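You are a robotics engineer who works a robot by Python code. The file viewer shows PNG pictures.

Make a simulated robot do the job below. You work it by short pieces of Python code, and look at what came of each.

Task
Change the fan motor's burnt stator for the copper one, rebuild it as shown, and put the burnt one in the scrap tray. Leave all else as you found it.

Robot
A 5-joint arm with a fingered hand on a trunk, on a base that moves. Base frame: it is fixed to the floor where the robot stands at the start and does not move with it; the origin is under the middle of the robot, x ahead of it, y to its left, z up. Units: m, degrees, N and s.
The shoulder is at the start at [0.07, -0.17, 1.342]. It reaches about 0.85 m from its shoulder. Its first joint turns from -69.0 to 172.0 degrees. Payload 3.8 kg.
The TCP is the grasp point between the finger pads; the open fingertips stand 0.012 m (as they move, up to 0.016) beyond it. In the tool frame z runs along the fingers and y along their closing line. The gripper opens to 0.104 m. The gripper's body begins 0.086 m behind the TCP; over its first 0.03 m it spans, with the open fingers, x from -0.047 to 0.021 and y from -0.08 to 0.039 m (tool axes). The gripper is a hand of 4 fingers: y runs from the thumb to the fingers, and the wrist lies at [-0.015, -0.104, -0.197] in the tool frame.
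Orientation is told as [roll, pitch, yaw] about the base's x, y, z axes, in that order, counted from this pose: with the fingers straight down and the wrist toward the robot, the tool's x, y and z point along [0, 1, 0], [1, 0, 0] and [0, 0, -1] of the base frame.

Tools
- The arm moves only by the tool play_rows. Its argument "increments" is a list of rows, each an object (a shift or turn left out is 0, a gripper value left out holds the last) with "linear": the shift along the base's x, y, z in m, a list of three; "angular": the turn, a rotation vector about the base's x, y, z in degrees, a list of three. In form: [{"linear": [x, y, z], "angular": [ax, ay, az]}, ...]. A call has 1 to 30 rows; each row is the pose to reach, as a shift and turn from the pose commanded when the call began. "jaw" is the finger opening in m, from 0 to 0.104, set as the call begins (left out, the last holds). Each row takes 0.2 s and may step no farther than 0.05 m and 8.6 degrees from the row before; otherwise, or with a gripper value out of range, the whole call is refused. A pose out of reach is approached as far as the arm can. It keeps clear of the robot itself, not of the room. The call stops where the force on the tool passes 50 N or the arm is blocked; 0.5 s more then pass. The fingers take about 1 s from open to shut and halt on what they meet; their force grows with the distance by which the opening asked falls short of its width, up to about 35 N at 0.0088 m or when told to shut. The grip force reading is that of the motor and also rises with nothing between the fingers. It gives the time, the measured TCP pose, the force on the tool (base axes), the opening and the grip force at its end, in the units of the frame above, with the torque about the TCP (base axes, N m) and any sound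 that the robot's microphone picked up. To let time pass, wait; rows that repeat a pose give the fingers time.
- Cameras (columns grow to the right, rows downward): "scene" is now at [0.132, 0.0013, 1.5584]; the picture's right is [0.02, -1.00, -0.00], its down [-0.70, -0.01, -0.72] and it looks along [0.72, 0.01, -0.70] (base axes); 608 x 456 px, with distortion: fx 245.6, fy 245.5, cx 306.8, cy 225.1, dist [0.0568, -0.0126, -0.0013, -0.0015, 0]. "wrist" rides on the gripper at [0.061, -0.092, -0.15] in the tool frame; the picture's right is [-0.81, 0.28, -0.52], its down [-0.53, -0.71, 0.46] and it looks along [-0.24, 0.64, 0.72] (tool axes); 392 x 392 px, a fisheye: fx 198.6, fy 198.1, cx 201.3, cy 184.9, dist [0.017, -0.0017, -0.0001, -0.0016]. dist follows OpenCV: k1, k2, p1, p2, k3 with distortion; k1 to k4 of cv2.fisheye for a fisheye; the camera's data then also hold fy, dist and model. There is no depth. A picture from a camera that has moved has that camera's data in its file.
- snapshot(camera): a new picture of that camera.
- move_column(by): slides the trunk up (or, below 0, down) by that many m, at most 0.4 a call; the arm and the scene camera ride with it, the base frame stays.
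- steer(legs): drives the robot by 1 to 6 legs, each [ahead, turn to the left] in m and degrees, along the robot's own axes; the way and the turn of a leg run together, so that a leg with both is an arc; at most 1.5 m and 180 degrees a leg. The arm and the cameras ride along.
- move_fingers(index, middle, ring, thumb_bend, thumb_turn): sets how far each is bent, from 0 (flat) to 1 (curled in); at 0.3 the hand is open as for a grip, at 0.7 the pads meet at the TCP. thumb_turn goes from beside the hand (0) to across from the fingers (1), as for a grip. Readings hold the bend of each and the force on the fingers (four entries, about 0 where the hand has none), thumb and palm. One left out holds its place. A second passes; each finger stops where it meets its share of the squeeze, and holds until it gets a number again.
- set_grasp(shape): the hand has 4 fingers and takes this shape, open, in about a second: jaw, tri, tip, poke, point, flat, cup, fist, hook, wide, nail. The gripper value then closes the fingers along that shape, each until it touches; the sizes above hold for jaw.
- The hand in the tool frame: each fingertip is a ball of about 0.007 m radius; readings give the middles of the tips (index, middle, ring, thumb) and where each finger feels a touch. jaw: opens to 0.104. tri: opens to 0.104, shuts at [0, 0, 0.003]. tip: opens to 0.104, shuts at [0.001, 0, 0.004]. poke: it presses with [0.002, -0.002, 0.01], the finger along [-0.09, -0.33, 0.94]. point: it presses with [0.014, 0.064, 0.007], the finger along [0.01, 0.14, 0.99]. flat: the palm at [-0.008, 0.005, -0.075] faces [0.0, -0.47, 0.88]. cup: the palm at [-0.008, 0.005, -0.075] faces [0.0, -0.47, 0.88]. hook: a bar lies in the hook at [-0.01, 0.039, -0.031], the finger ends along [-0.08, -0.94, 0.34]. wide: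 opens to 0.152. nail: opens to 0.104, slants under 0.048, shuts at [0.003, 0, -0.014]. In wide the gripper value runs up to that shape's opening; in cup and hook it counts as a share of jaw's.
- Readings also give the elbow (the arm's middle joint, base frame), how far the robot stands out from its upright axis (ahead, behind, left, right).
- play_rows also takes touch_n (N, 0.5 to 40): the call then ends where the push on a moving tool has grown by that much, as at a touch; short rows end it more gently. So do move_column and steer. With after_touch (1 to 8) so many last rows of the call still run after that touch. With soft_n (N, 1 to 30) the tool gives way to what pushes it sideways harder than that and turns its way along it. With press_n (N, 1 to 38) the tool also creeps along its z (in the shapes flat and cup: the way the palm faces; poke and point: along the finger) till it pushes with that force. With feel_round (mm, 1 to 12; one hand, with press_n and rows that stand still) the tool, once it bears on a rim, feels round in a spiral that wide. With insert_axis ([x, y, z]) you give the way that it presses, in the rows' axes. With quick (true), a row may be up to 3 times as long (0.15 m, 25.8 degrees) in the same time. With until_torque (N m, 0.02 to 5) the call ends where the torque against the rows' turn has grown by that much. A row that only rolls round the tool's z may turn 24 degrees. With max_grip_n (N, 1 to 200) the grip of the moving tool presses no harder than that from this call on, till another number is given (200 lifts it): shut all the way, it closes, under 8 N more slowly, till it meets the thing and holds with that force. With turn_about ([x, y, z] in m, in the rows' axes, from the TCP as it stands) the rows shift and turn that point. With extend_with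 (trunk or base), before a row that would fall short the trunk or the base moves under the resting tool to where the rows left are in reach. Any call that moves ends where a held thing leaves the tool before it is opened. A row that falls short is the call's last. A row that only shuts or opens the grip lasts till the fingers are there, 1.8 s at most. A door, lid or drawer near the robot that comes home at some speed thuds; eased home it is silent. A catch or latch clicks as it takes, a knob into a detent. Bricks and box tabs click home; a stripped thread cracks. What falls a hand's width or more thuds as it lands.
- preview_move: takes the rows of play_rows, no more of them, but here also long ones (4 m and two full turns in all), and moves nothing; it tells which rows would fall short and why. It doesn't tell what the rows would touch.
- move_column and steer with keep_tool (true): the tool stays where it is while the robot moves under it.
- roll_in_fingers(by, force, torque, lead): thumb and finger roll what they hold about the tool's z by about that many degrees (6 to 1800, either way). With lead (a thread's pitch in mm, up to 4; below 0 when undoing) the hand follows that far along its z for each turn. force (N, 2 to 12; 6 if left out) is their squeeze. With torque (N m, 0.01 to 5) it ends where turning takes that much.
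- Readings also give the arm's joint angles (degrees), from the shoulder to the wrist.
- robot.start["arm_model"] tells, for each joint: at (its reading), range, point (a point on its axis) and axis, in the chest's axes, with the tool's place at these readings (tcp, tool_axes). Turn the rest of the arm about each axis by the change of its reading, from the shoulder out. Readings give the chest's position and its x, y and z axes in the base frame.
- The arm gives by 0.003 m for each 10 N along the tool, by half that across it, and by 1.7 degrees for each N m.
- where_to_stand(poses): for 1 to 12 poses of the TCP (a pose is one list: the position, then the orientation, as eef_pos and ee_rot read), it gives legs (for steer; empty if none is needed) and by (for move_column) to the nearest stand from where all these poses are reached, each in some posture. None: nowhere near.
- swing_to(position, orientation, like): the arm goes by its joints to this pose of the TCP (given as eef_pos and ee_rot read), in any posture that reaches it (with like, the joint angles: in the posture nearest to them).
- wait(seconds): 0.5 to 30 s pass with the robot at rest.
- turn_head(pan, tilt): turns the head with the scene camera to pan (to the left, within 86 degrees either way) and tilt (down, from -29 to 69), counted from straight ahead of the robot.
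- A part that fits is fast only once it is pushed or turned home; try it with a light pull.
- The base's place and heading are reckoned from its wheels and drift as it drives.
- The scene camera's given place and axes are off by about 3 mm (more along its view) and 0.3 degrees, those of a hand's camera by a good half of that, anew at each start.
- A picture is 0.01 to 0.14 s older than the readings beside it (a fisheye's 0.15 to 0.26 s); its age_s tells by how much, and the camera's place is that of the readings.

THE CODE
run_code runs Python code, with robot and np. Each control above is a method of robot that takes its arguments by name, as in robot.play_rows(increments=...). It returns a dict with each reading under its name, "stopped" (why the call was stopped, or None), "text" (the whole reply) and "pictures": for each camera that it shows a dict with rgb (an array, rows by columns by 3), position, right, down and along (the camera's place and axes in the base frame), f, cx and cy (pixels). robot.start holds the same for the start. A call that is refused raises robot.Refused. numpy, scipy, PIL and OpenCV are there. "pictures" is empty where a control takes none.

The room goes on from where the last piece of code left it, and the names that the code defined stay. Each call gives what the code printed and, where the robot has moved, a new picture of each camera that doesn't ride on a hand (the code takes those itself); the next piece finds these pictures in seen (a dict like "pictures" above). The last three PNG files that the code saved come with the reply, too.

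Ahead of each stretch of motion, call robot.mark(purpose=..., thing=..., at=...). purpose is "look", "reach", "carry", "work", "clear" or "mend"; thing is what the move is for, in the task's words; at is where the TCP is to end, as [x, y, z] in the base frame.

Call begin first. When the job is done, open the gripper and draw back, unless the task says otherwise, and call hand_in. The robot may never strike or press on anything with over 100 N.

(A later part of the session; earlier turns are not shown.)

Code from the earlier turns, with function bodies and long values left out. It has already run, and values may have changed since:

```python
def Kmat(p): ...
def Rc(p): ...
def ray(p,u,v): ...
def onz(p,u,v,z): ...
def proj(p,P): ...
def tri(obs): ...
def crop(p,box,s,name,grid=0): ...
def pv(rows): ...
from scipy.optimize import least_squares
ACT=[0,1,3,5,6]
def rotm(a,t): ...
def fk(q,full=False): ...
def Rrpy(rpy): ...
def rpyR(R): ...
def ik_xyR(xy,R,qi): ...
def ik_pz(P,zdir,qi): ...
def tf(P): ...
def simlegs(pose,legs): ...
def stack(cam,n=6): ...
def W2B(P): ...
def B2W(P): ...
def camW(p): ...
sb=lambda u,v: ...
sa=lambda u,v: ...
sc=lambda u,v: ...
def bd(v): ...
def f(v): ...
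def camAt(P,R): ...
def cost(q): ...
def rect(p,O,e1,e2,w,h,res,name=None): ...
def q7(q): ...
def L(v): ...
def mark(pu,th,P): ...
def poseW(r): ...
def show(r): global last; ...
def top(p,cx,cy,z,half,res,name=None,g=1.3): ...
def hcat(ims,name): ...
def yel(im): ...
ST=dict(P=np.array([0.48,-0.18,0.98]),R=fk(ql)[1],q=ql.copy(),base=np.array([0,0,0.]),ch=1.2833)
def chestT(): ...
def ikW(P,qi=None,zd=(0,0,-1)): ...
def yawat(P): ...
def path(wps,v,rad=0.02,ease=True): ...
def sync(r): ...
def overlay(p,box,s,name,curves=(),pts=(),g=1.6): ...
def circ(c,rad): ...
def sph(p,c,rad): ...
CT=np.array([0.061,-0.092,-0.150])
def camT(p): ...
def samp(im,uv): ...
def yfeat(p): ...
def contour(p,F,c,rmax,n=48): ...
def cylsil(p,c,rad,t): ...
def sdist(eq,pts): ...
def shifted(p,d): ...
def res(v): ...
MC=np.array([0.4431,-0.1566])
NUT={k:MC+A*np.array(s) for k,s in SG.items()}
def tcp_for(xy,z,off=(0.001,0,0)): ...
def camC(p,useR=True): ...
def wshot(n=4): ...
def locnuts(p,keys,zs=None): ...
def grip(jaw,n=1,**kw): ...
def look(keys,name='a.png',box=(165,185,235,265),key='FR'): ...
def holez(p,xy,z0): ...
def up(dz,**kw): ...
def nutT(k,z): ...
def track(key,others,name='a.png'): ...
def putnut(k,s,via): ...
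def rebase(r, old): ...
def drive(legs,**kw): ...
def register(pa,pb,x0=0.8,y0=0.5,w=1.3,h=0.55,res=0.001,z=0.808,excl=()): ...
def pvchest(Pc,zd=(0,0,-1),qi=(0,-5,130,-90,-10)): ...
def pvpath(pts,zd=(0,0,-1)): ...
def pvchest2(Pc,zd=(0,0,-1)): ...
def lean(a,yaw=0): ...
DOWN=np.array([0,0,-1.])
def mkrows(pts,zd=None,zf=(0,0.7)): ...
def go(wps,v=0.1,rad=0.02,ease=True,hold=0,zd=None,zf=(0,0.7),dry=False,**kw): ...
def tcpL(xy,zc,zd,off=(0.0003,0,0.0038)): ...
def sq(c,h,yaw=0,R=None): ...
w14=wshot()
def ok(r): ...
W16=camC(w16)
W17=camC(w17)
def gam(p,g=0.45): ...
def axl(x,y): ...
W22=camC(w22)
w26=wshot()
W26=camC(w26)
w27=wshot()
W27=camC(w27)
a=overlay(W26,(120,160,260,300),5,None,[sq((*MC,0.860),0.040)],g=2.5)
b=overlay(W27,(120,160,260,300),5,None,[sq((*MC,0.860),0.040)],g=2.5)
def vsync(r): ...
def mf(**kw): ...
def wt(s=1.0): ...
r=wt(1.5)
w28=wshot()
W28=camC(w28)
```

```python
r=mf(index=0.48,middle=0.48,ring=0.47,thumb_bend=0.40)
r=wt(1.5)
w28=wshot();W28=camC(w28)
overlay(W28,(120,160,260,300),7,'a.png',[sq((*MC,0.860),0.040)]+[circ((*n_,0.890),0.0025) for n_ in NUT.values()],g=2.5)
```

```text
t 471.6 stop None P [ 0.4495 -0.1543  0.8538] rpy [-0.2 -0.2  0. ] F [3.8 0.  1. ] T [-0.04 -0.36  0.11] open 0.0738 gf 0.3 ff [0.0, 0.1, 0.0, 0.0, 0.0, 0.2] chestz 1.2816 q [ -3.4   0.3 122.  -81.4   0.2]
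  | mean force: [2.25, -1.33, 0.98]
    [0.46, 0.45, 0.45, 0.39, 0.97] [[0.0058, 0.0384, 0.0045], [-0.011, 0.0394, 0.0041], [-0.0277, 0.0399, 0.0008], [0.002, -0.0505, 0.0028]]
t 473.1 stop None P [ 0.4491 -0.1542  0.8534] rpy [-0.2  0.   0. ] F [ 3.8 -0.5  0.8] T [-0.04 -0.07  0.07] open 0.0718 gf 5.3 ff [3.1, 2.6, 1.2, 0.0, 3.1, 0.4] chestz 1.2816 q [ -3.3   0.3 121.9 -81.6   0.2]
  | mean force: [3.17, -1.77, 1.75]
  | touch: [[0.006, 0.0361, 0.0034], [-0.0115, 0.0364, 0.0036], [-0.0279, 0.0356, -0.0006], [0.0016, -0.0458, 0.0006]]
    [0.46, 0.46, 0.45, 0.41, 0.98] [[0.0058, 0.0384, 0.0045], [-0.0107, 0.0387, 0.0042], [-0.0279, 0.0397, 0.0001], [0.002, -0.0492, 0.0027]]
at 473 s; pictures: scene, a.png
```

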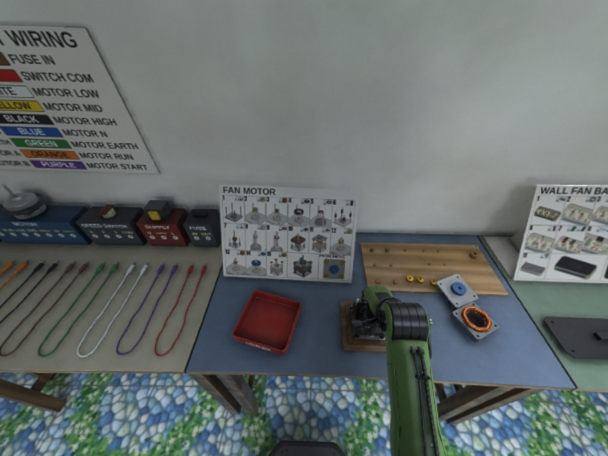

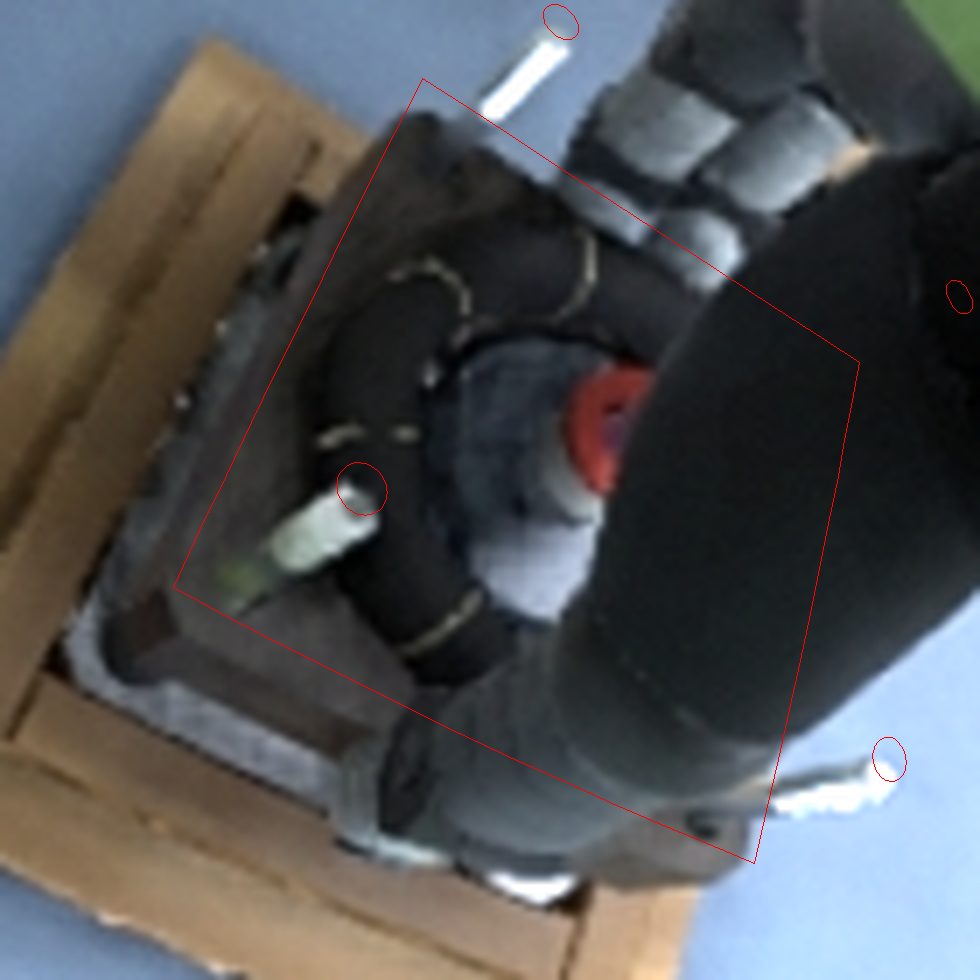

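```python
r=mf(index=0.52,middle=0.52,ring=0.50,thumb_bend=0.50)
r=wt(1.0)
```

```text
t 474.4 stop None P [ 0.4472 -0.154   0.8555] rpy [-0.3 -0.1  0.4] F [2.7 0.4 3.4] T [-0.02  0.13  0.19] open 0.0708 gf 13.5 ff [5.1, 5.1, 2.8, 0.0, 13.5, 0.0] chestz 1.2816 q [ -3.2   0.2 122.1 -81.7  -0.2]
  | mean force: [2.55, -1.98, 3.81]
  | touch: [[0.006, 0.0371, 0.0032], [-0.0112, 0.0364, 0.0053], [-0.0277, 0.0358, -0.0001], [0.0042, -0.045, 0.0028]]
    [0.46, 0.46, 0.47, 0.43, 0.97] [[0.006, 0.0385, 0.0043], [-0.011, 0.0377, 0.0053], [-0.0281, 0.0377, -0.0013], [0.0039, -0.0476, 0.003]]
t 475.4 stop None P [ 0.4493 -0.1541  0.8577] rpy [-0.3  0.   0.4] F [ 3.  -0.2  7.5] T [-0.05  0.08  0.19] open 0.0716 gf 11.4 ff [4.4, 4.4, 1.9, 0.0, 11.5, 0.0] chestz 1.2817 q [ -3.    0.2 122.2 -82.2  -0.2]
  | mean force: [2.74, -2.16, 6.24]
  | touch: [[0.0066, 0.0371, 0.0051], [-0.0102, 0.0363, 0.0042], [-0.0268, 0.0354, -0.0003], [0.0036, -0.0464, 0.0024]]
    [0.46, 0.46, 0.47, 0.42, 0.97] [[0.007, 0.0387, 0.0038], [-0.011, 0.0377, 0.0053], [-0.0272, 0.0387, -0.0002], [0.0036, -0.048, 0.0029]]
at 475 s; pictures: scene
```

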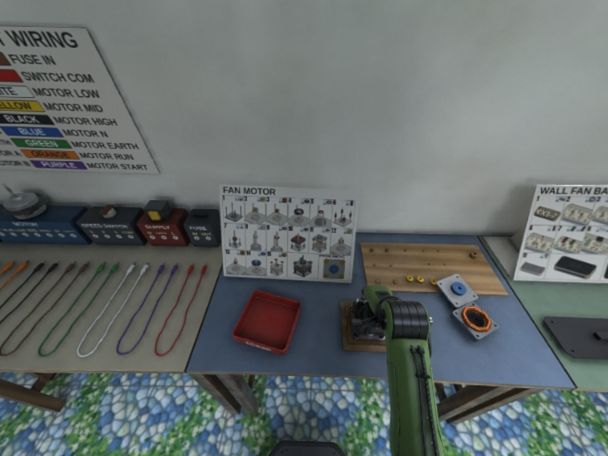

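```python
w29=wshot();W29=camC(w29)
a=overlay(gam(W28,0.7),(120,160,260,300),6,None,[sq((*MC,0.860),0.040)]+[circ((*n_,0.890),0.0025) for n_ in NUT.values()],g=1.2)
b=overlay(gam(W29,0.7),(120,160,260,300),6,None,[sq((*MC,0.860),0.040)]+[circ((*n_,0.890),0.0025) for n_ in NUT.values()],g=1.2);hcat([a,b],'a.png')
P14=camW(stack('scene',8));crop(gam(P14,0.7),(335,280,405,355),12,'b.png')
```

```text
at 480 s; pictures: a.png, b.png
```

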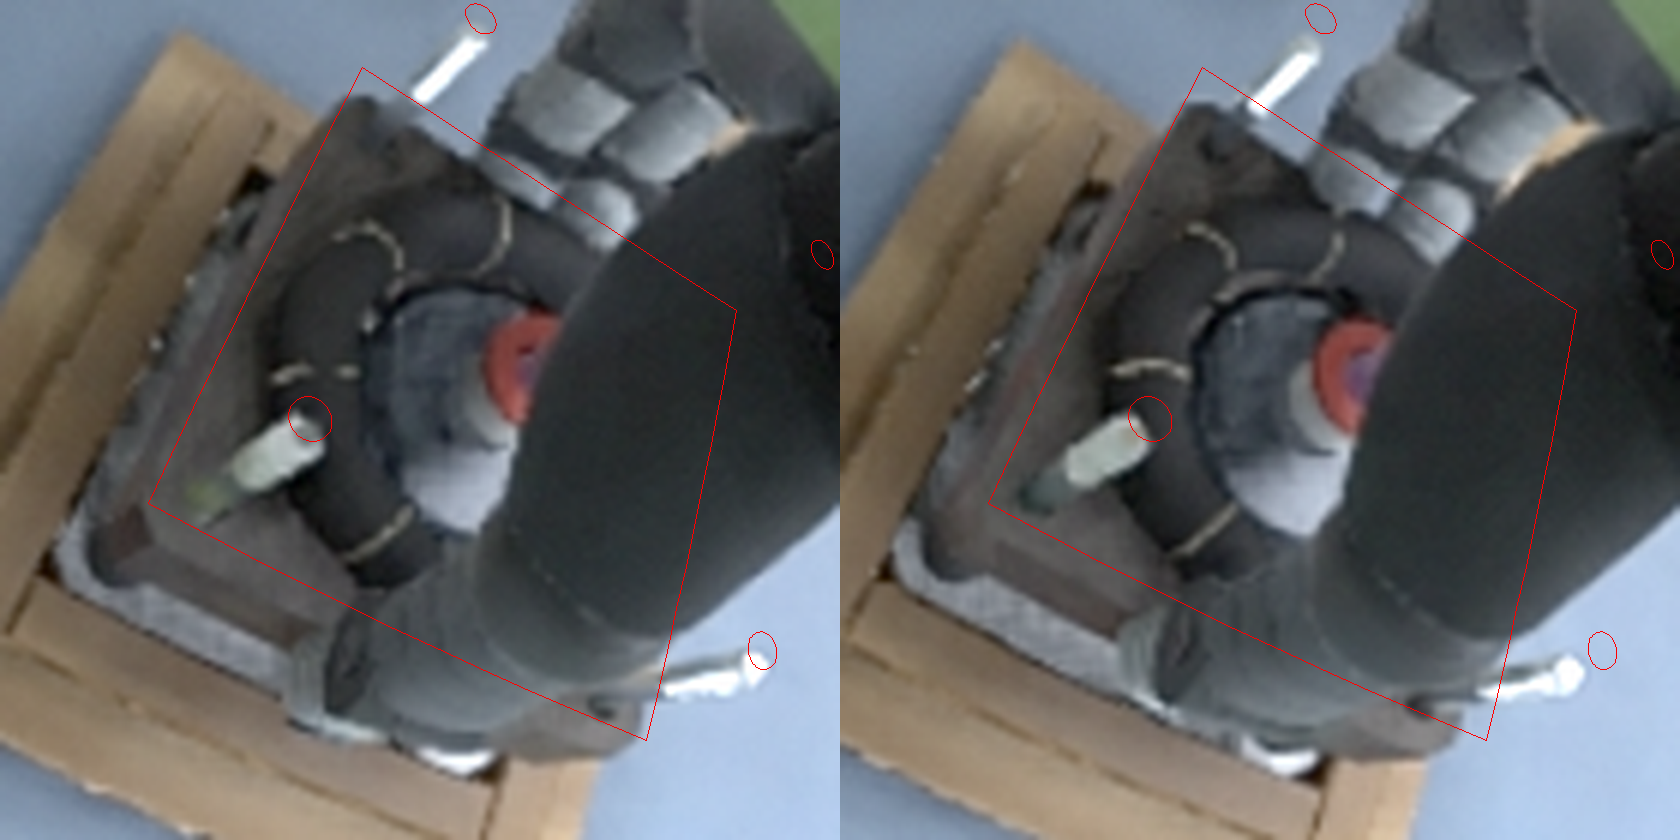

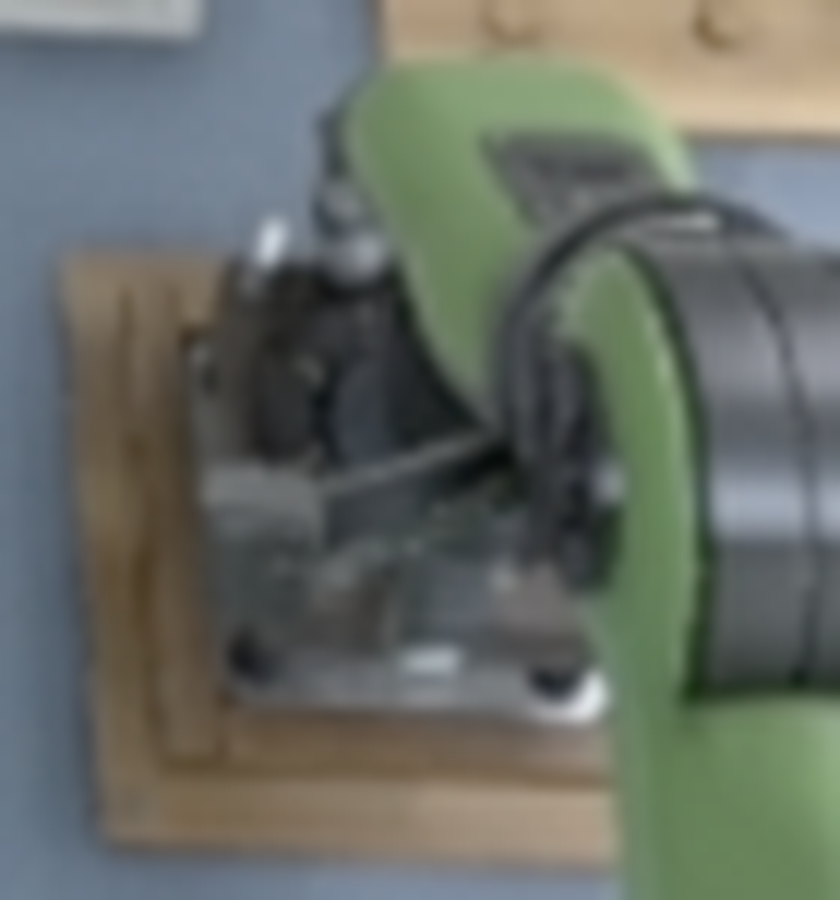

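```python
r=wt(0.5)
w29=wshot();T=camT(gam(w29,0.7))
tch=[np.array(t) for t in r['touch'] if not isinstance(t,str) and t is not None] if 'touch' in r else []
print(r.get('touch'))
a=overlay(T,(175,160,250,225),10,None,[sph(T,np.array(f),0.007) for f in r['fingertips']],[np.array(f) for f in r['fingertips']],g=1.2)
b=overlay(T,(175,160,250,225),10,None,g=1.2);hcat([a,b],'a.png')
T=camT(gam(w14,0.7));ft=[[0.0063, 0.0461, 0.0068], [-0.011, 0.0445, 0.0033], [-0.0281, 0.043, 0.0007]]
a=overlay(T,(175,160,250,225),10,None,[sph(T,np.array(f),0.007) for f in ft],[np.array(f) for f in ft],g=1.2)
b=overlay(T,(175,160,250,225),10,None,g=1.2);hcat([a,b],'b.png')
```

```text
t 484.0 stop None P [ 0.4492 -0.1542  0.8581] rpy [-0.3  0.1  0.4] F [ 3.3 -0.7 10.4] T [-0.03 -0.04  0.25] open 0.0715 gf 0.1 ff [0.1, 0.0, 0.1, 0.0, 0.0, 0.0] chestz 1.2816 q [ -2.9   0.2 122.3 -82.4  -0.2]
  | mean force: [2.61, -1.96, 9.5]
    [0.46, 0.46, 0.47, 0.42, 0.97] [[0.007, 0.0387, 0.0038], [-0.0115, 0.0377, 0.0042], [-0.0279, 0.0377, 0.0002], [0.0036, -0.048, 0.0029]]
None
at 484 s; pictures: scene, a.png, b.png
```

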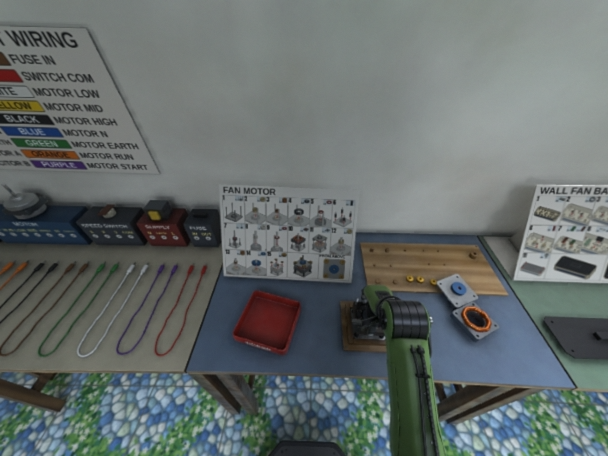

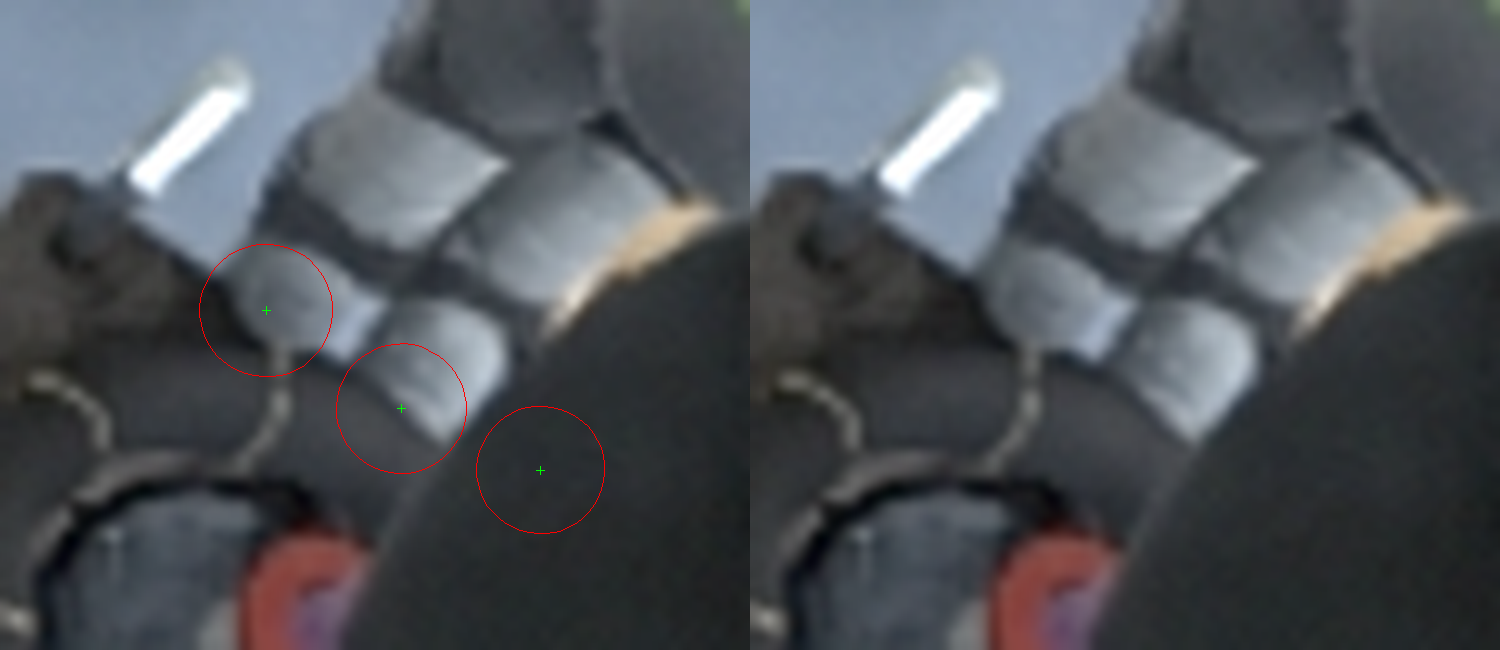

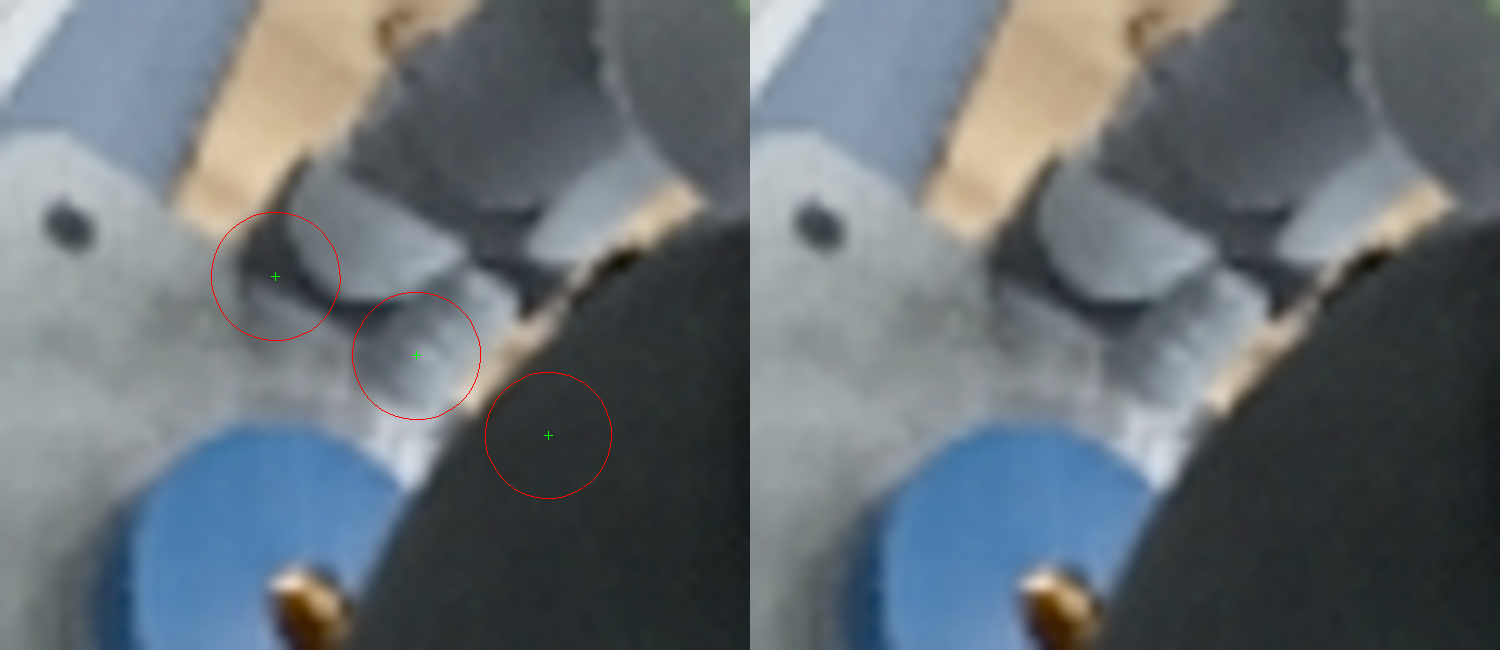

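```python
T0=camT(w29)
def onx(u,v,x): d=ray(T0,u,v);return CT+d*(x-CT[0])/d[0]
z10=lambda u,v:(175+u/10-.5,160+v/10-.5)
for nm,(u,v),x in [('dist',(285,300),0.007),('DIP',(330,230),0.008),('mid',(400,165),0.009),('PIP',(450,100),0.010),('prox',(500,40),0.011),('m dist',(440,370),-0.011),('m DIP',(490,290),-0.011),('m mid',(560,220),-0.011)]:
    print(nm,onx(*z10(u,v),x))
def zfor(p,xy,u,v):
    zs=np.arange(0.82,0.95,0.0001);e=np.linalg.norm(proj(p,np.c_[np.tile(xy,(len(zs),1)),zs])-[u,v],axis=1);return zs[e.argmin()].round(4),e.min().round(2)
z5=lambda u,v:(100+u/5-.5,130+v/5-.5)
print(zfor(W22,NUT['NL'],*z5(305,548)),zfor(W22,NUT['NL'],*z5(380,500)),zfor(W22,NUT['NR'],*z5(620,715)),zfor(W22,NUT['NR'],*z5(735,690)))
# copper stator, from the close wrist view and the head view
c27=lambda u,v:(u/2.7-.5,v/2.7-.5)
crop(gam(W16,0.7),(120,230,320,392),6,'a.png')
crop(gam(W17,0.7),(250,260,350,330),10,'b.png')
crop(gam(P14,0.7),(430,270,510,345),12,'c.png')
```

```text
dist [ 0.007   0.0376 -0.0005]
DIP [ 0.008   0.0417 -0.0087]
mid [ 0.009   0.0401 -0.0234]
PIP [ 0.01    0.0417 -0.0324]
prox [ 0.011   0.0422 -0.0414]
m dist [-0.011   0.0388 -0.0033]
m DIP [-0.011   0.0466 -0.0095]
m mid [-0.011   0.0498 -0.0205]
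(np.float64(0.861), np.float64(0.34)) (np.float64(0.8899), np.float64(0.1)) (np.float64(0.8597), np.float64(0.09)) (np.float64(0.8902), np.float64(0.06))
at 484 s; pictures: a.png, b.png, c.png
```

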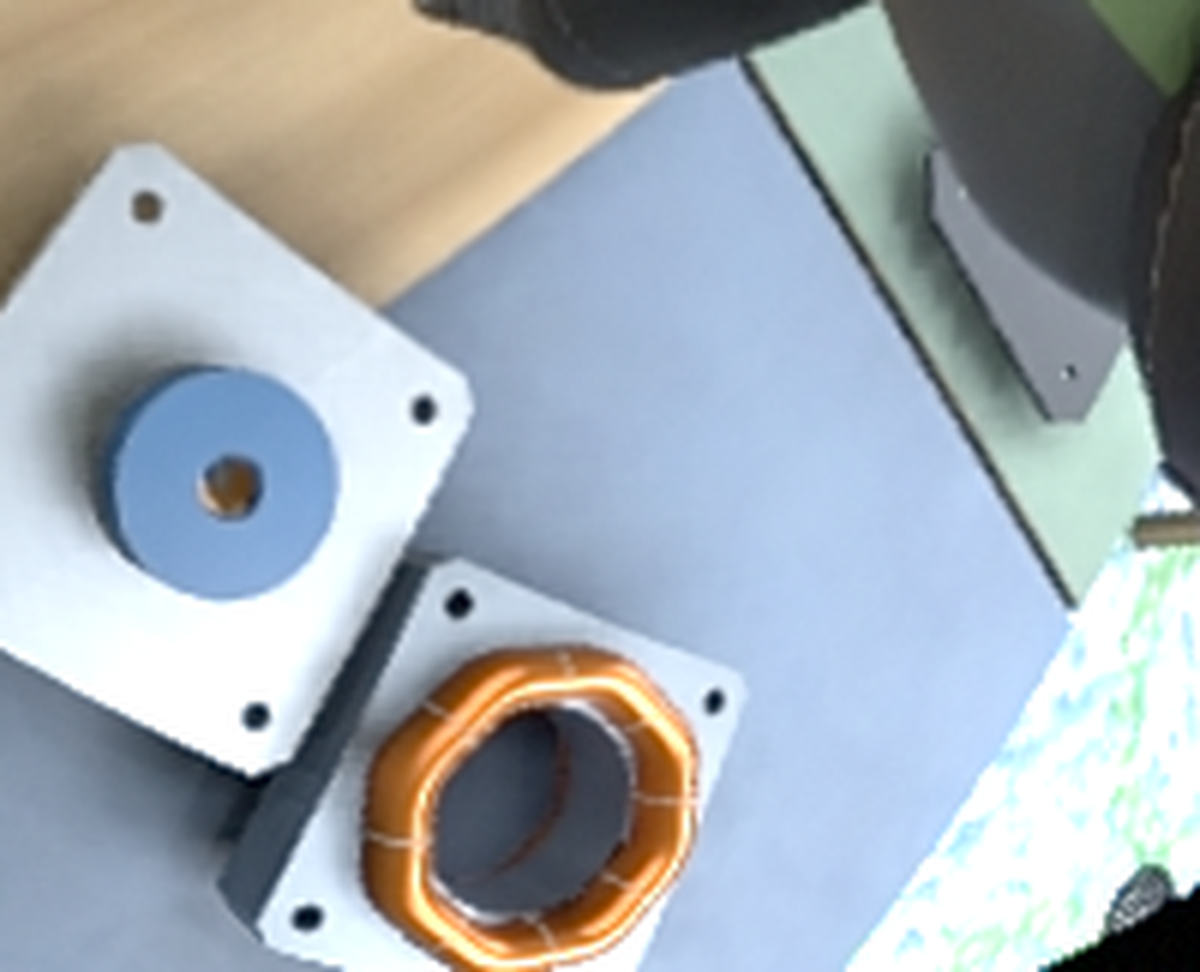

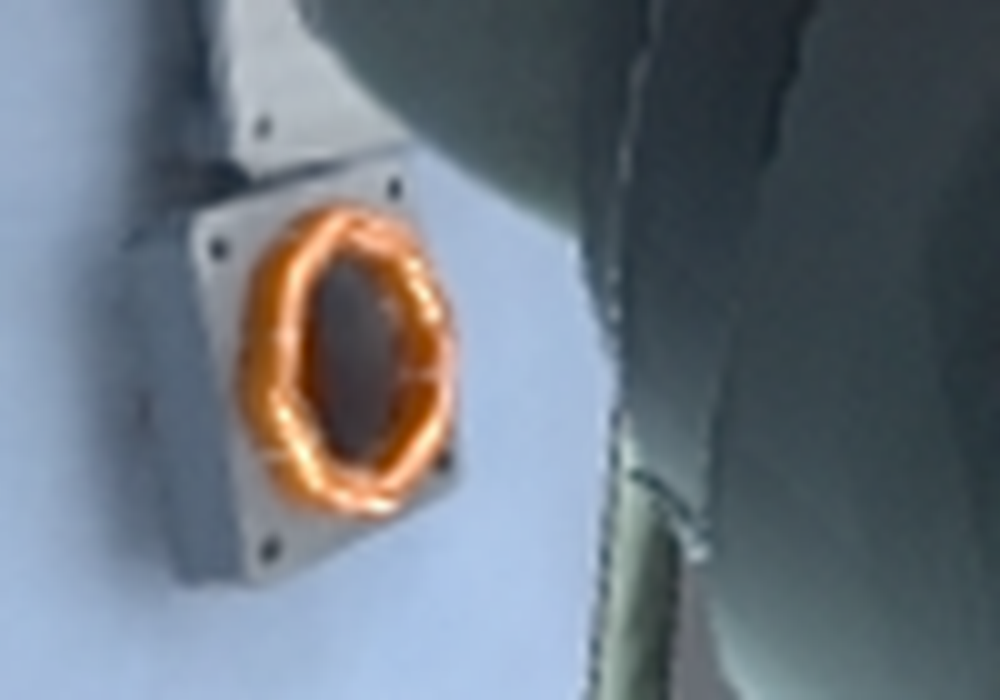

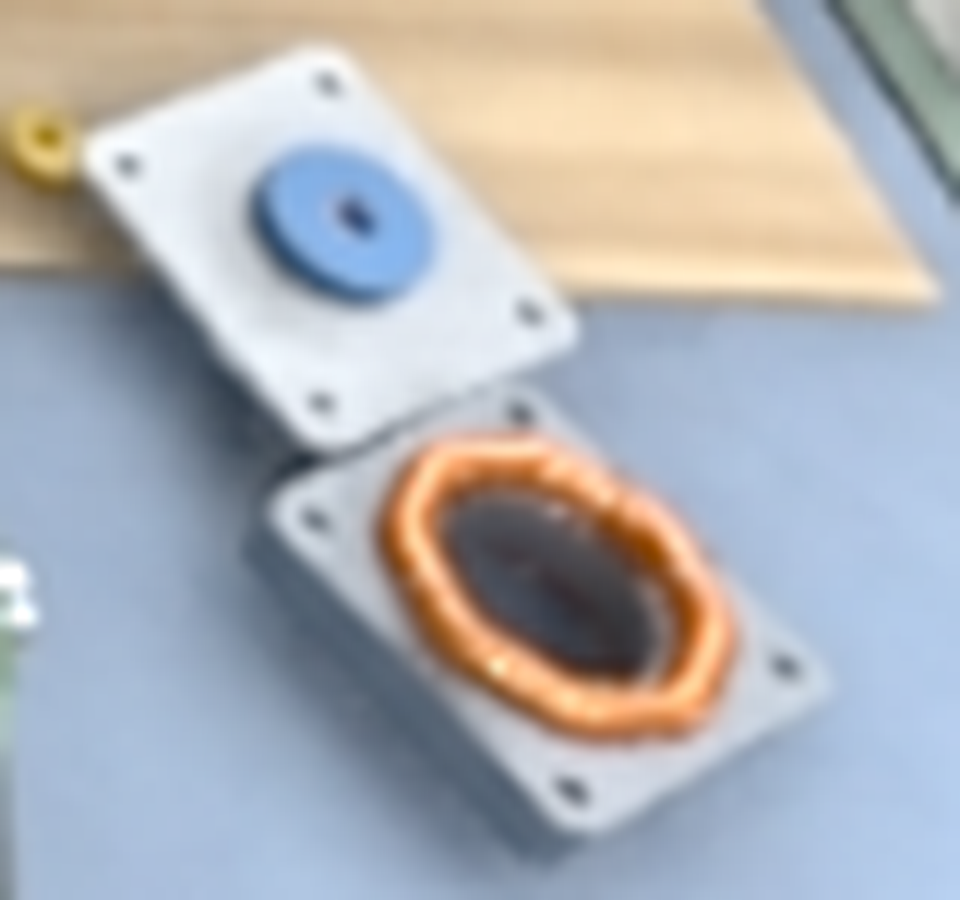

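```python
mark('mend','burnt stator',(0.448,-0.155,0.852))
r=grip(0.094,n=3);vsync(r)
r=go([(0.448,-0.1548,0.850)],v=0.012,ease=False,touch_n=1.5,zd=DOWN,zf=(0,0.4))
print(r['bend'])
r=mf(index=0.48,middle=0.48,ring=0.47,thumb_bend=0.42)
for i in range(8):
    if r['finger forces'][4]>1.0: break
    r=wt(0.5)
if r['finger forces'][4]>1.0 and poseW(r)[0][2]<0.856:
    r=mf(index=0.52,middle=0.52,ring=0.50,thumb_bend=0.49)
    GB=ST['P'].copy();mark('carry','burnt stator',(0.46,-0.30,0.83))
    r=go([GB+[0,0,0.014]],v=0.018,ease=False,touch_n=20,hold=2);print(r['fingertips'])
w30=wshot();W30=camC(w30)
overlay(gam(W30,0.7),(120,160,260,300),7,'a.png',[sq((*MC,0.860),0.041)]+[circ((*n_,0.890),0.0025) for n_ in NUT.values()],g=1.2)
```

```text
t 485.5 stop None P [ 0.4465 -0.1551  0.8539] rpy [-0.2  0.2 -0.2] F [-0.4 -0.6  0.2] T [-0.    0.04  0.  ] open 0.0935 gf 0.0 ff [0.0, 0.0, 0.0, 0.1, 0.0, 0.8] chestz 1.2816 q [ -3.2   0.4 121.9 -82.    0.3]
  | mean force: [0.5, -0.52, 3.8]
  | joints allow a turn about the tool's z of: [0.0, 0.0]
[[0.006, 0.0536, 0.0048], [-0.0113, 0.0538, 0.0035], [-0.0277, 0.0547, 0.0006], [0.0004, -0.0545, 0.0034]]
  sync [ 0.447  -0.1554  0.8531] [-0.2   0.2  -0.18]
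t 486.6 stop stopped in row 2: the force on the tool changed by as much as was asked; the commanded pose now lies on the row's line, as far along as the tool got P [ 0.4478 -0.1565  0.8535] rpy [-0.2  0.2 -0.2] F [0.6 0.4 1. ] T [-0.02  0.01  0.02] open 0.0935 gf 0.2 ff [0.0, 0.0, 0.0, 0.0, 0.1, 1.3] chestz 1.2816 q [ -3.2   0.4 121.7 -81.8   0.3]
  | joints allow a turn about the tool's z of: [0.0, 0.0]
  | stopped in row 2: the force on the tool changed by as much as was asked; the commanded pose now lies on the row's line, as far along as the tool got
  cmd [ 0.4472 -0.1553  0.8525] [-0.  -0.  -0.3] fk [ 0.4472 -0.1558  0.8524]
[0.33, 0.34, 0.34, 0.35, 0.98]
t 487.9 stop None P [ 0.4484 -0.1551  0.8525] rpy [-0.2  0.2  0. ] F [ 1.9 -0.4  2.9] T [-0.06 -0.09  0.09] open 0.0888 gf 3.7 ff [0.1, 3.1, 0.1, 0.0, 4.4, 0.3] chestz 1.2816 q [ -3.2   0.3 121.8 -81.6   0.2]
  | mean force: [0.77, -0.68, 1.29]
  | touch: [-, [-0.0105, 0.0371, 0.0043], -, [0.002, -0.0453, 0.0027]]
    [0.32, 0.45, 0.46, 0.41, 0.98] [[0.007, 0.0559, 0.0037], [-0.0108, 0.0395, 0.0046], [-0.0275, 0.0394, 0.0001], [0.0026, -0.048, 0.0033]]
t 489.2 stop None P [ 0.4487 -0.1547  0.853 ] rpy [-0.2 -0.1  0.3] F [ 1.4 -0.6  3.4] T [-0.07 -0.01  0.19] open 0.0728 gf 8.4 ff [0.8, 2.8, 2.3, 0.0, 9.7, 0.6] chestz 1.2816 q [ -3.2   0.2 121.8 -81.5  -0.2]
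  | mean force: [0.49, -1.05, 4.53]
  | touch: [[0.0059, 0.0373, 0.0051], [-0.0109, 0.0364, 0.004], [-0.028, 0.0361, 0.0], [0.0031, -0.0449, 0.0033]]
    [0.44, 0.46, 0.47, 0.42, 0.97] [[0.0064, 0.0396, 0.0045], [-0.0109, 0.039, 0.003], [-0.0276, 0.0375, -0.0001], [0.0044, -0.0481, 0.0036]]
t 490.6 stop None P [ 0.4479 -0.156   0.8647] rpy [-0.5 -0.1  0.4] F [ 3.4  1.7 -3.9] T [-0.21 -0.3   0.29] open 0.0705 gf 25.8 ff [8.5, 8.7, 15.9, 0.1, 18.3, 0.0] chestz 1.2818 q [ -2.7   0.3 123.6 -83.8  -0.3]
  | mean force: [3.26, -1.6, -3.29]
  | touch: [[0.008, 0.0385, 0.0054], [-0.0115, 0.0377, 0.0047], [-0.0264, 0.0358, 0.006], [0.0022, -0.0432, 0.0028]]
  | joints allow a turn about the tool's z of: [0.0, 0.0]
  cmd [ 0.4472 -0.1553  0.8665] [-0.  -0.  -0.3] fk [ 0.4466 -0.1554  0.8643]
[[0.0072, 0.0391, 0.0063], [-0.011, 0.0387, 0.0054], [-0.0269, 0.0359, 0.0001], [0.003, -0.0462, 0.0028]]
at 491 s; pictures: scene, a.png
```

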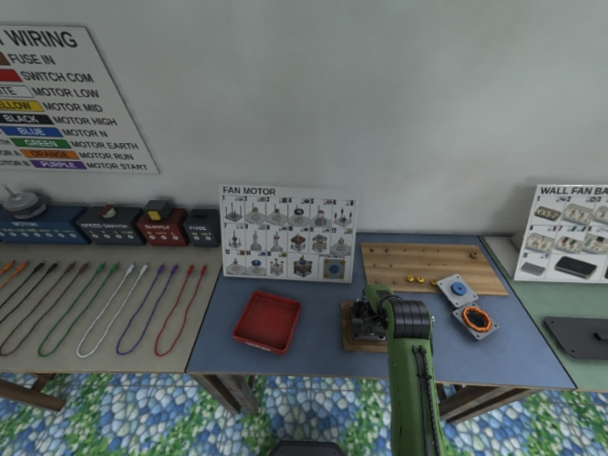

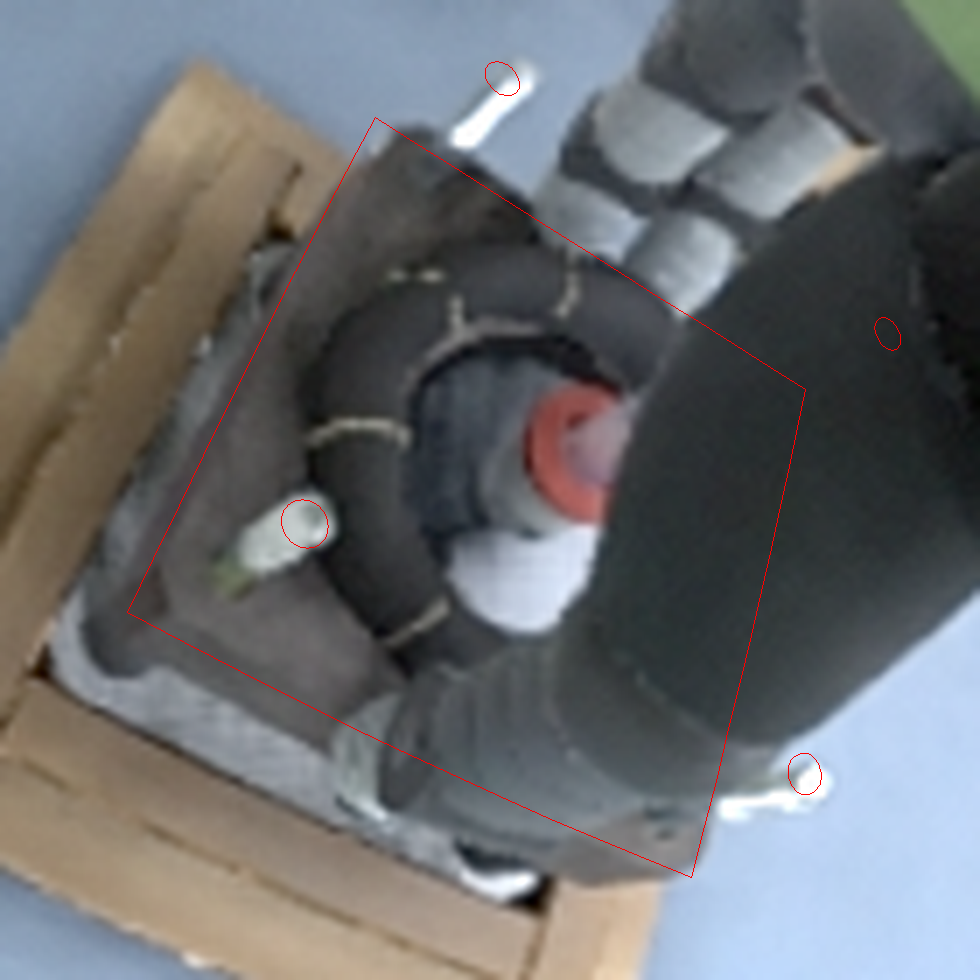

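```python
z7=lambda u,v:(120+u/7-.5,160+v/7-.5)
def locpts(p,obs,full=False):
    f=lambda d:np.concatenate([proj(shifted(p,d),X)[0]-uv for X,uv in obs])
    rr=least_squares(f,np.zeros(3),x_scale=0.001);return rr.x,np.abs(rr.fun).max()
d,e=locpts(W30,[((*NUT['NL'],0.890),z7(313,521)),((*NUT['NR'],0.890),z7(812,786)),((*NUT['FL'],0.890),z7(521,76))]);print(d*1000,e)
Wc=shifted(W30,d);print(zfor(Wc,NUT['NL'],*z7(228,578)),zfor(Wc,NUT['NR'],*z7(662,825)),zfor(Wc,NUT['FL'],*z7(430,162)))
r=wt(1.0)
w31=wshot();W31=camC(w31)
overlay(gam(W31,0.7),(120,160,260,300),7,'a.png',g=1.2)
```

```text
[ 0.7525  0.466  -2.1421] 1.3105985186954001
(np.float64(0.8639), np.float64(0.89)) (np.float64(0.8576), np.float64(2.22)) (np.float64(0.8667), np.float64(0.01))
t 491.6 stop None P [ 0.4478 -0.156   0.8647] rpy [-0.5  0.   0.4] F [ 3.2  1.6 -4.4] T [-0.17 -0.28  0.27] open 0.0705 gf 25.2 ff [8.7, 8.7, 15.5, 0.0, 18.3, 0.0] chestz 1.2818 q [ -2.7   0.3 123.6 -83.9  -0.3]
  | mean force: [3.58, -0.04, -3.8]
  | touch: [[0.0067, 0.0379, 0.0052], [-0.0108, 0.0377, 0.0048], [-0.0265, 0.036, 0.0071], [0.0029, -0.0441, 0.003]]
    [0.44, 0.45, 0.48, 0.43, 0.98] [[0.0072, 0.0391, 0.0063], [-0.011, 0.0387, 0.0054], [-0.026, 0.0362, -0.0007], [0.003, -0.0462, 0.0028]]
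at 492 s; pictures: scene, a.png
```

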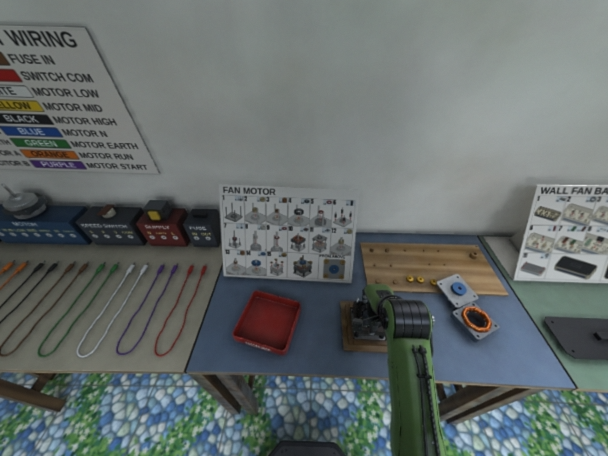

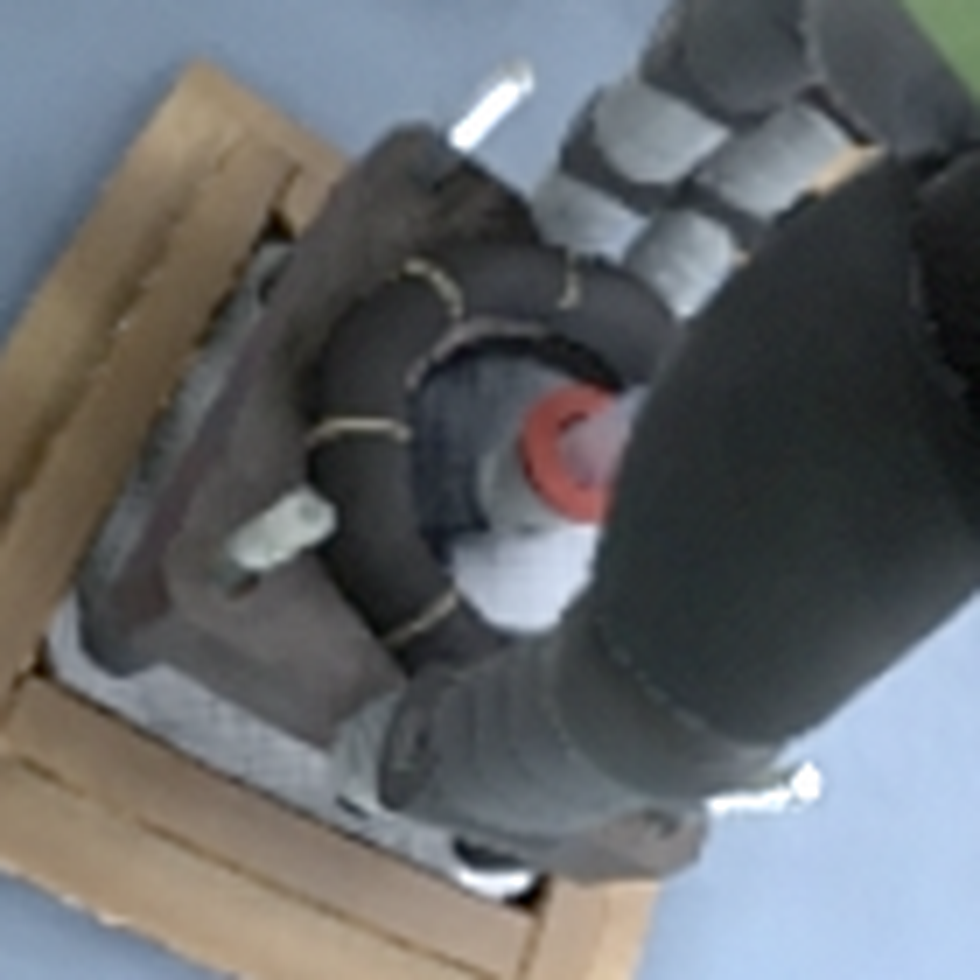

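```python
mark('mend','burnt stator',(0.4475,-0.1565,0.852))
r=go([ST['P']+[0,0,-0.007]],v=0.02,ease=False,touch_n=8)
r=grip(0.094,n=3);vsync(r)
r=go([(0.4478,-0.1565,ST['P'][2]-0.002),(0.4478,-0.1565,0.850)],v=0.012,ease=False,touch_n=1.5,zd=DOWN,zf=(0,0.4))
w32=wshot();W32=camC(w32)
overlay(gam(W32,0.7),(120,160,260,300),7,'a.png',[sq((*MC,0.860),0.041)]+[circ((*n_,0.890),0.0025) for n_ in NUT.values()],g=1.2)
```

```text
t 492.4 stop None P [ 0.4484 -0.157   0.8616] rpy [-0.7 -0.6  0.4] F [1.3 4.6 5.1] T [-0.37 -0.44  0.25] open 0.0706 gf 27.9 ff [7.7, 7.7, 20.1, 0.1, 19.8, 0.0] chestz 1.2822 q [ -3.    0.5 123.2 -82.7  -0.2]
  | touch: [[0.0074, 0.0371, 0.0051], [-0.0114, 0.0369, 0.0046], [-0.0265, 0.0365, 0.0056], [0.0022, -0.0456, 0.0034]]
  | joints allow a turn about the tool's z of: [0.0, 0.0]
  cmd [ 0.4472 -0.1553  0.8595] [-0.  -0.  -0.3] fk [ 0.4476 -0.1567  0.8622]
t 493.5 stop None P [ 0.4469 -0.1554  0.8583] rpy [ 0.   0.3 -0.3] F [0.9 0.6 0.2] T [-0.   -0.04 -0.01] open 0.0945 gf 0.0 ff [0.0, 0.0, 0.0, 0.1, 0.0, 0.0] chestz 1.2811 q [ -2.9   0.4 122.8 -83.1   0.6]
  | mean force: [1.06, 1.49, 3.16]
  | joints allow a turn about the tool's z of: [0.0, 0.0]
[[0.0052, 0.0506, 0.0051], [-0.0117, 0.0545, 0.0042], [-0.0275, 0.054, -0.0002], [-0.0005, -0.0552, 0.0031]]
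  sync [ 0.447  -0.1554  0.8581] [ 0.    0.3  -0.28]
t 495.1 stop stopped in row 4: the force on the tool changed by as much as was asked; the commanded pose now lies on the row's line, as far along as the tool got P [ 0.447  -0.1565  0.8521] rpy [ 0.   0.2 -0.4] F [0.3 0.  0.6] T [-0.02  0.04 -0.02] open 0.0942 gf 0.1 ff [0.0, 0.0, 0.0, 0.1, 0.1, 0.8] chestz 1.2811 q [ -3.3   0.6 121.7 -81.6   0.7]
  | joints allow a turn about the tool's z of: [0.0, 0.0]
  | stopped in row 4: the force on the tool changed by as much as was asked; the commanded pose now lies on the row's line, as far along as the tool got
  cmd [ 0.4478 -0.1565  0.8514] [ 0.  -0.  -0.5] fk [ 0.4472 -0.1569  0.8516]
at 495 s; pictures: scene, a.png
```

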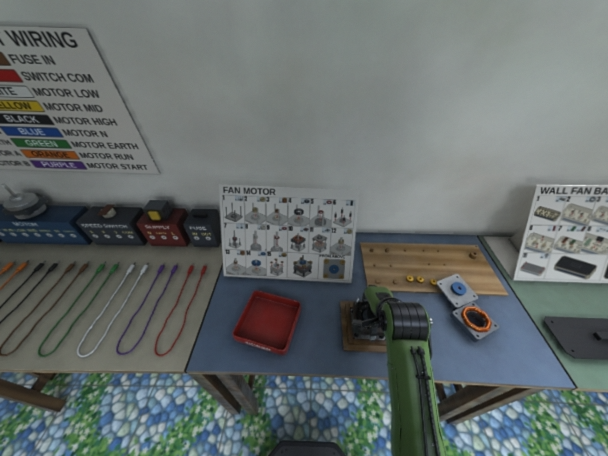

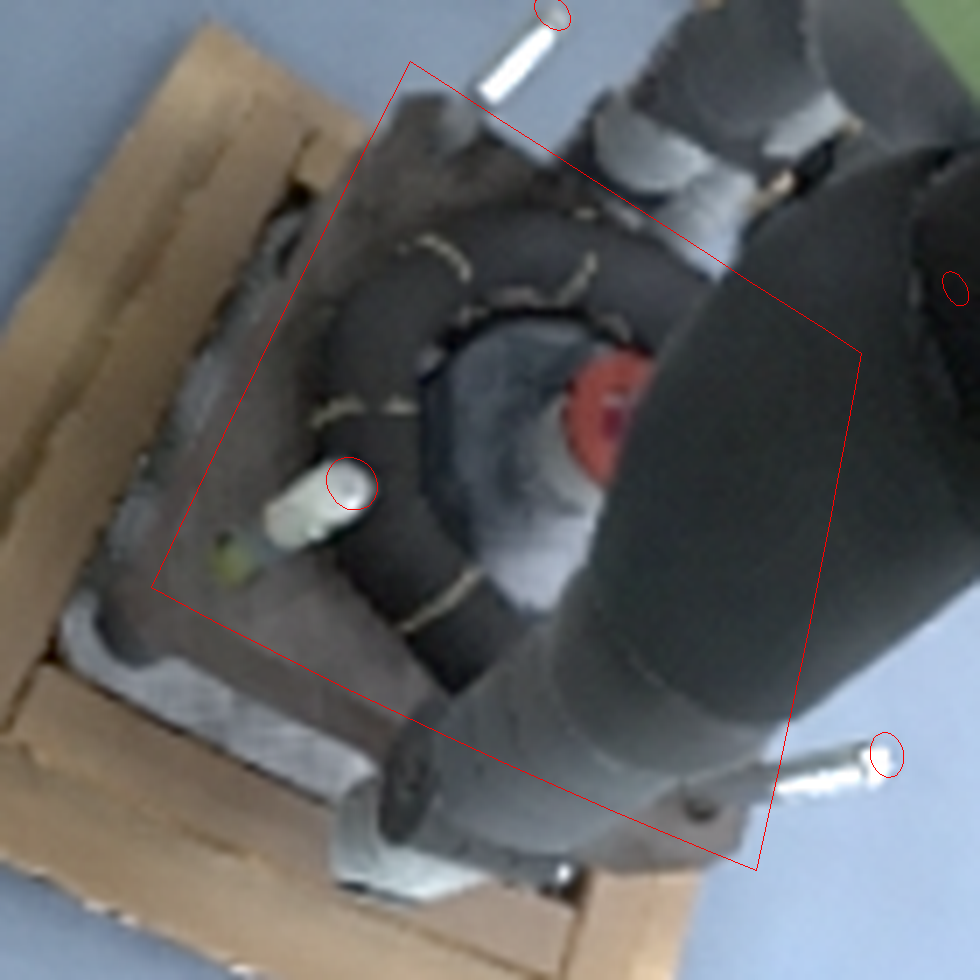

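```python
r=mf(index=0.50,middle=0.50,thumb_bend=0.45)
for i in range(8):
    ff=r['finger forces']
    if ff[4]>4 and ff[0]>1 and ff[1]>1: break
    r=wt(0.5)
if r['finger forces'][4]>4 and poseW(r)[0][2]<0.856:
    GB=ST['P'].copy();mark('carry','burnt stator',(0.46,-0.30,0.83))
    r=go([GB+[0,0,0.012]],v=0.018,ease=False,touch_n=20,hold=2);print(r['fingertips'])
w33=wshot();W33=camC(w33)
overlay(gam(W33,0.7),(120,160,260,300),7,'a.png',[sq((*MC,0.860+ST['P'][2]-0.8514),0.041)]+[circ((*n_,0.890),0.0025) for n_ in NUT.values()],g=1.2)
```

```text
t 496.4 stop None P [ 0.4493 -0.1551  0.8548] rpy [ 0.   0.1 -0.3] F [0.8 0.2 4.3] T [-0.03  0.02  0.06] open 0.0764 gf 3.2 ff [0.1, 2.5, 0.0, 0.0, 3.7, 0.0] chestz 1.2811 q [ -3.    0.5 122.  -82.1   0.6]
  | mean force: [-1.4, 0.9, 3.99]
  | touch: [-, [-0.0108, 0.0369, 0.004], -, [0.0028, -0.044, 0.0034]]
    [0.41, 0.45, 0.34, 0.42, 0.97] [[0.0069, 0.044, 0.005], [-0.0105, 0.0394, 0.0043], [-0.0275, 0.054, -0.0002], [0.0026, -0.0481, 0.0028]]
t 496.9 stop None P [ 0.4481 -0.1552  0.8543] rpy [-0.2 -0.1 -0.3] F [-0.1 -0.5  4.9] T [-0.02  0.06  0.04] open 0.0734 gf 4.5 ff [0.7, 3.1, 0.0, 0.0, 4.6, 0.1] chestz 1.2812 q [ -3.2   0.6 122.  -81.7   0.6]
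  | mean force: [0.62, -0.07, 3.08]
  | touch: [[0.006, 0.0375, 0.0047], [-0.0106, 0.0366, 0.0048], -, [0.003, -0.045, 0.0015]]
    [0.44, 0.45, 0.34, 0.42, 0.97] [[0.0066, 0.0401, 0.004], [-0.0113, 0.0384, 0.0048], [-0.0275, 0.054, -0.0002], [0.0028, -0.0477, 0.0022]]
t 497.4 stop None P [ 0.4493 -0.1564  0.8539] rpy [-0.2 -0.2 -0.3] F [3.7 0.1 1.3] T [-0.04 -0.51  0.05] open 0.0723 gf 0.0 ff [0.0, 0.0, 0.0, 0.1, 0.0, 0.0] chestz 1.2811 q [ -3.2   0.5 121.9 -81.4   0.6]
  | mean force: [1.38, -1.37, 5.29]
    [0.46, 0.47, 0.34, 0.4, 0.97] [[0.007, 0.0379, 0.0042], [-0.0111, 0.0379, 0.0044], [-0.0275, 0.054, -0.0002], [0.0036, -0.0498, 0.0017]]
t 497.9 stop None P [ 0.4484 -0.1558  0.8565] rpy [-0.2 -0.1 -0.3] F [ 0.7 -0.5 10.4] T [-0.01  0.08  0.06] open 0.0724 gf 0.1 ff [0.1, 0.0, 0.0, 0.0, 0.1, 0.0] chestz 1.2809 q [ -3.    0.5 122.1 -82.    0.6]
  | mean force: [0.51, -0.61, 7.6]
    [0.46, 0.46, 0.34, 0.42, 0.97] [[0.0054, 0.0388, 0.0034], [-0.0108, 0.0388, 0.0044], [-0.0275, 0.054, -0.0002], [0.0033, -0.0485, 0.0021]]
t 498.4 stop None P [ 0.4476 -0.1551  0.856 ] rpy [-0.2 -0.2 -0.3] F [0.8 0.1 6.1] T [-0.01  0.08  0.07] open 0.0721 gf 7.1 ff [3.7, 3.4, 0.0, 0.0, 7.4, 0.0] chestz 1.2809 q [ -3.2   0.5 122.1 -81.7   0.6]
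  | mean force: [1.34, -0.95, 4.81]
  | touch: [[0.0059, 0.0357, 0.0038], [-0.0114, 0.0361, 0.0036], -, [0.0014, -0.0458, 0.0022]]
    [0.46, 0.46, 0.34, 0.42, 0.98] [[0.0054, 0.0388, 0.0034], [-0.011, 0.0379, 0.0045], [-0.0275, 0.054, -0.0002], [0.0017, -0.0481, 0.0019]]
at 498 s; pictures: scene, a.png
```

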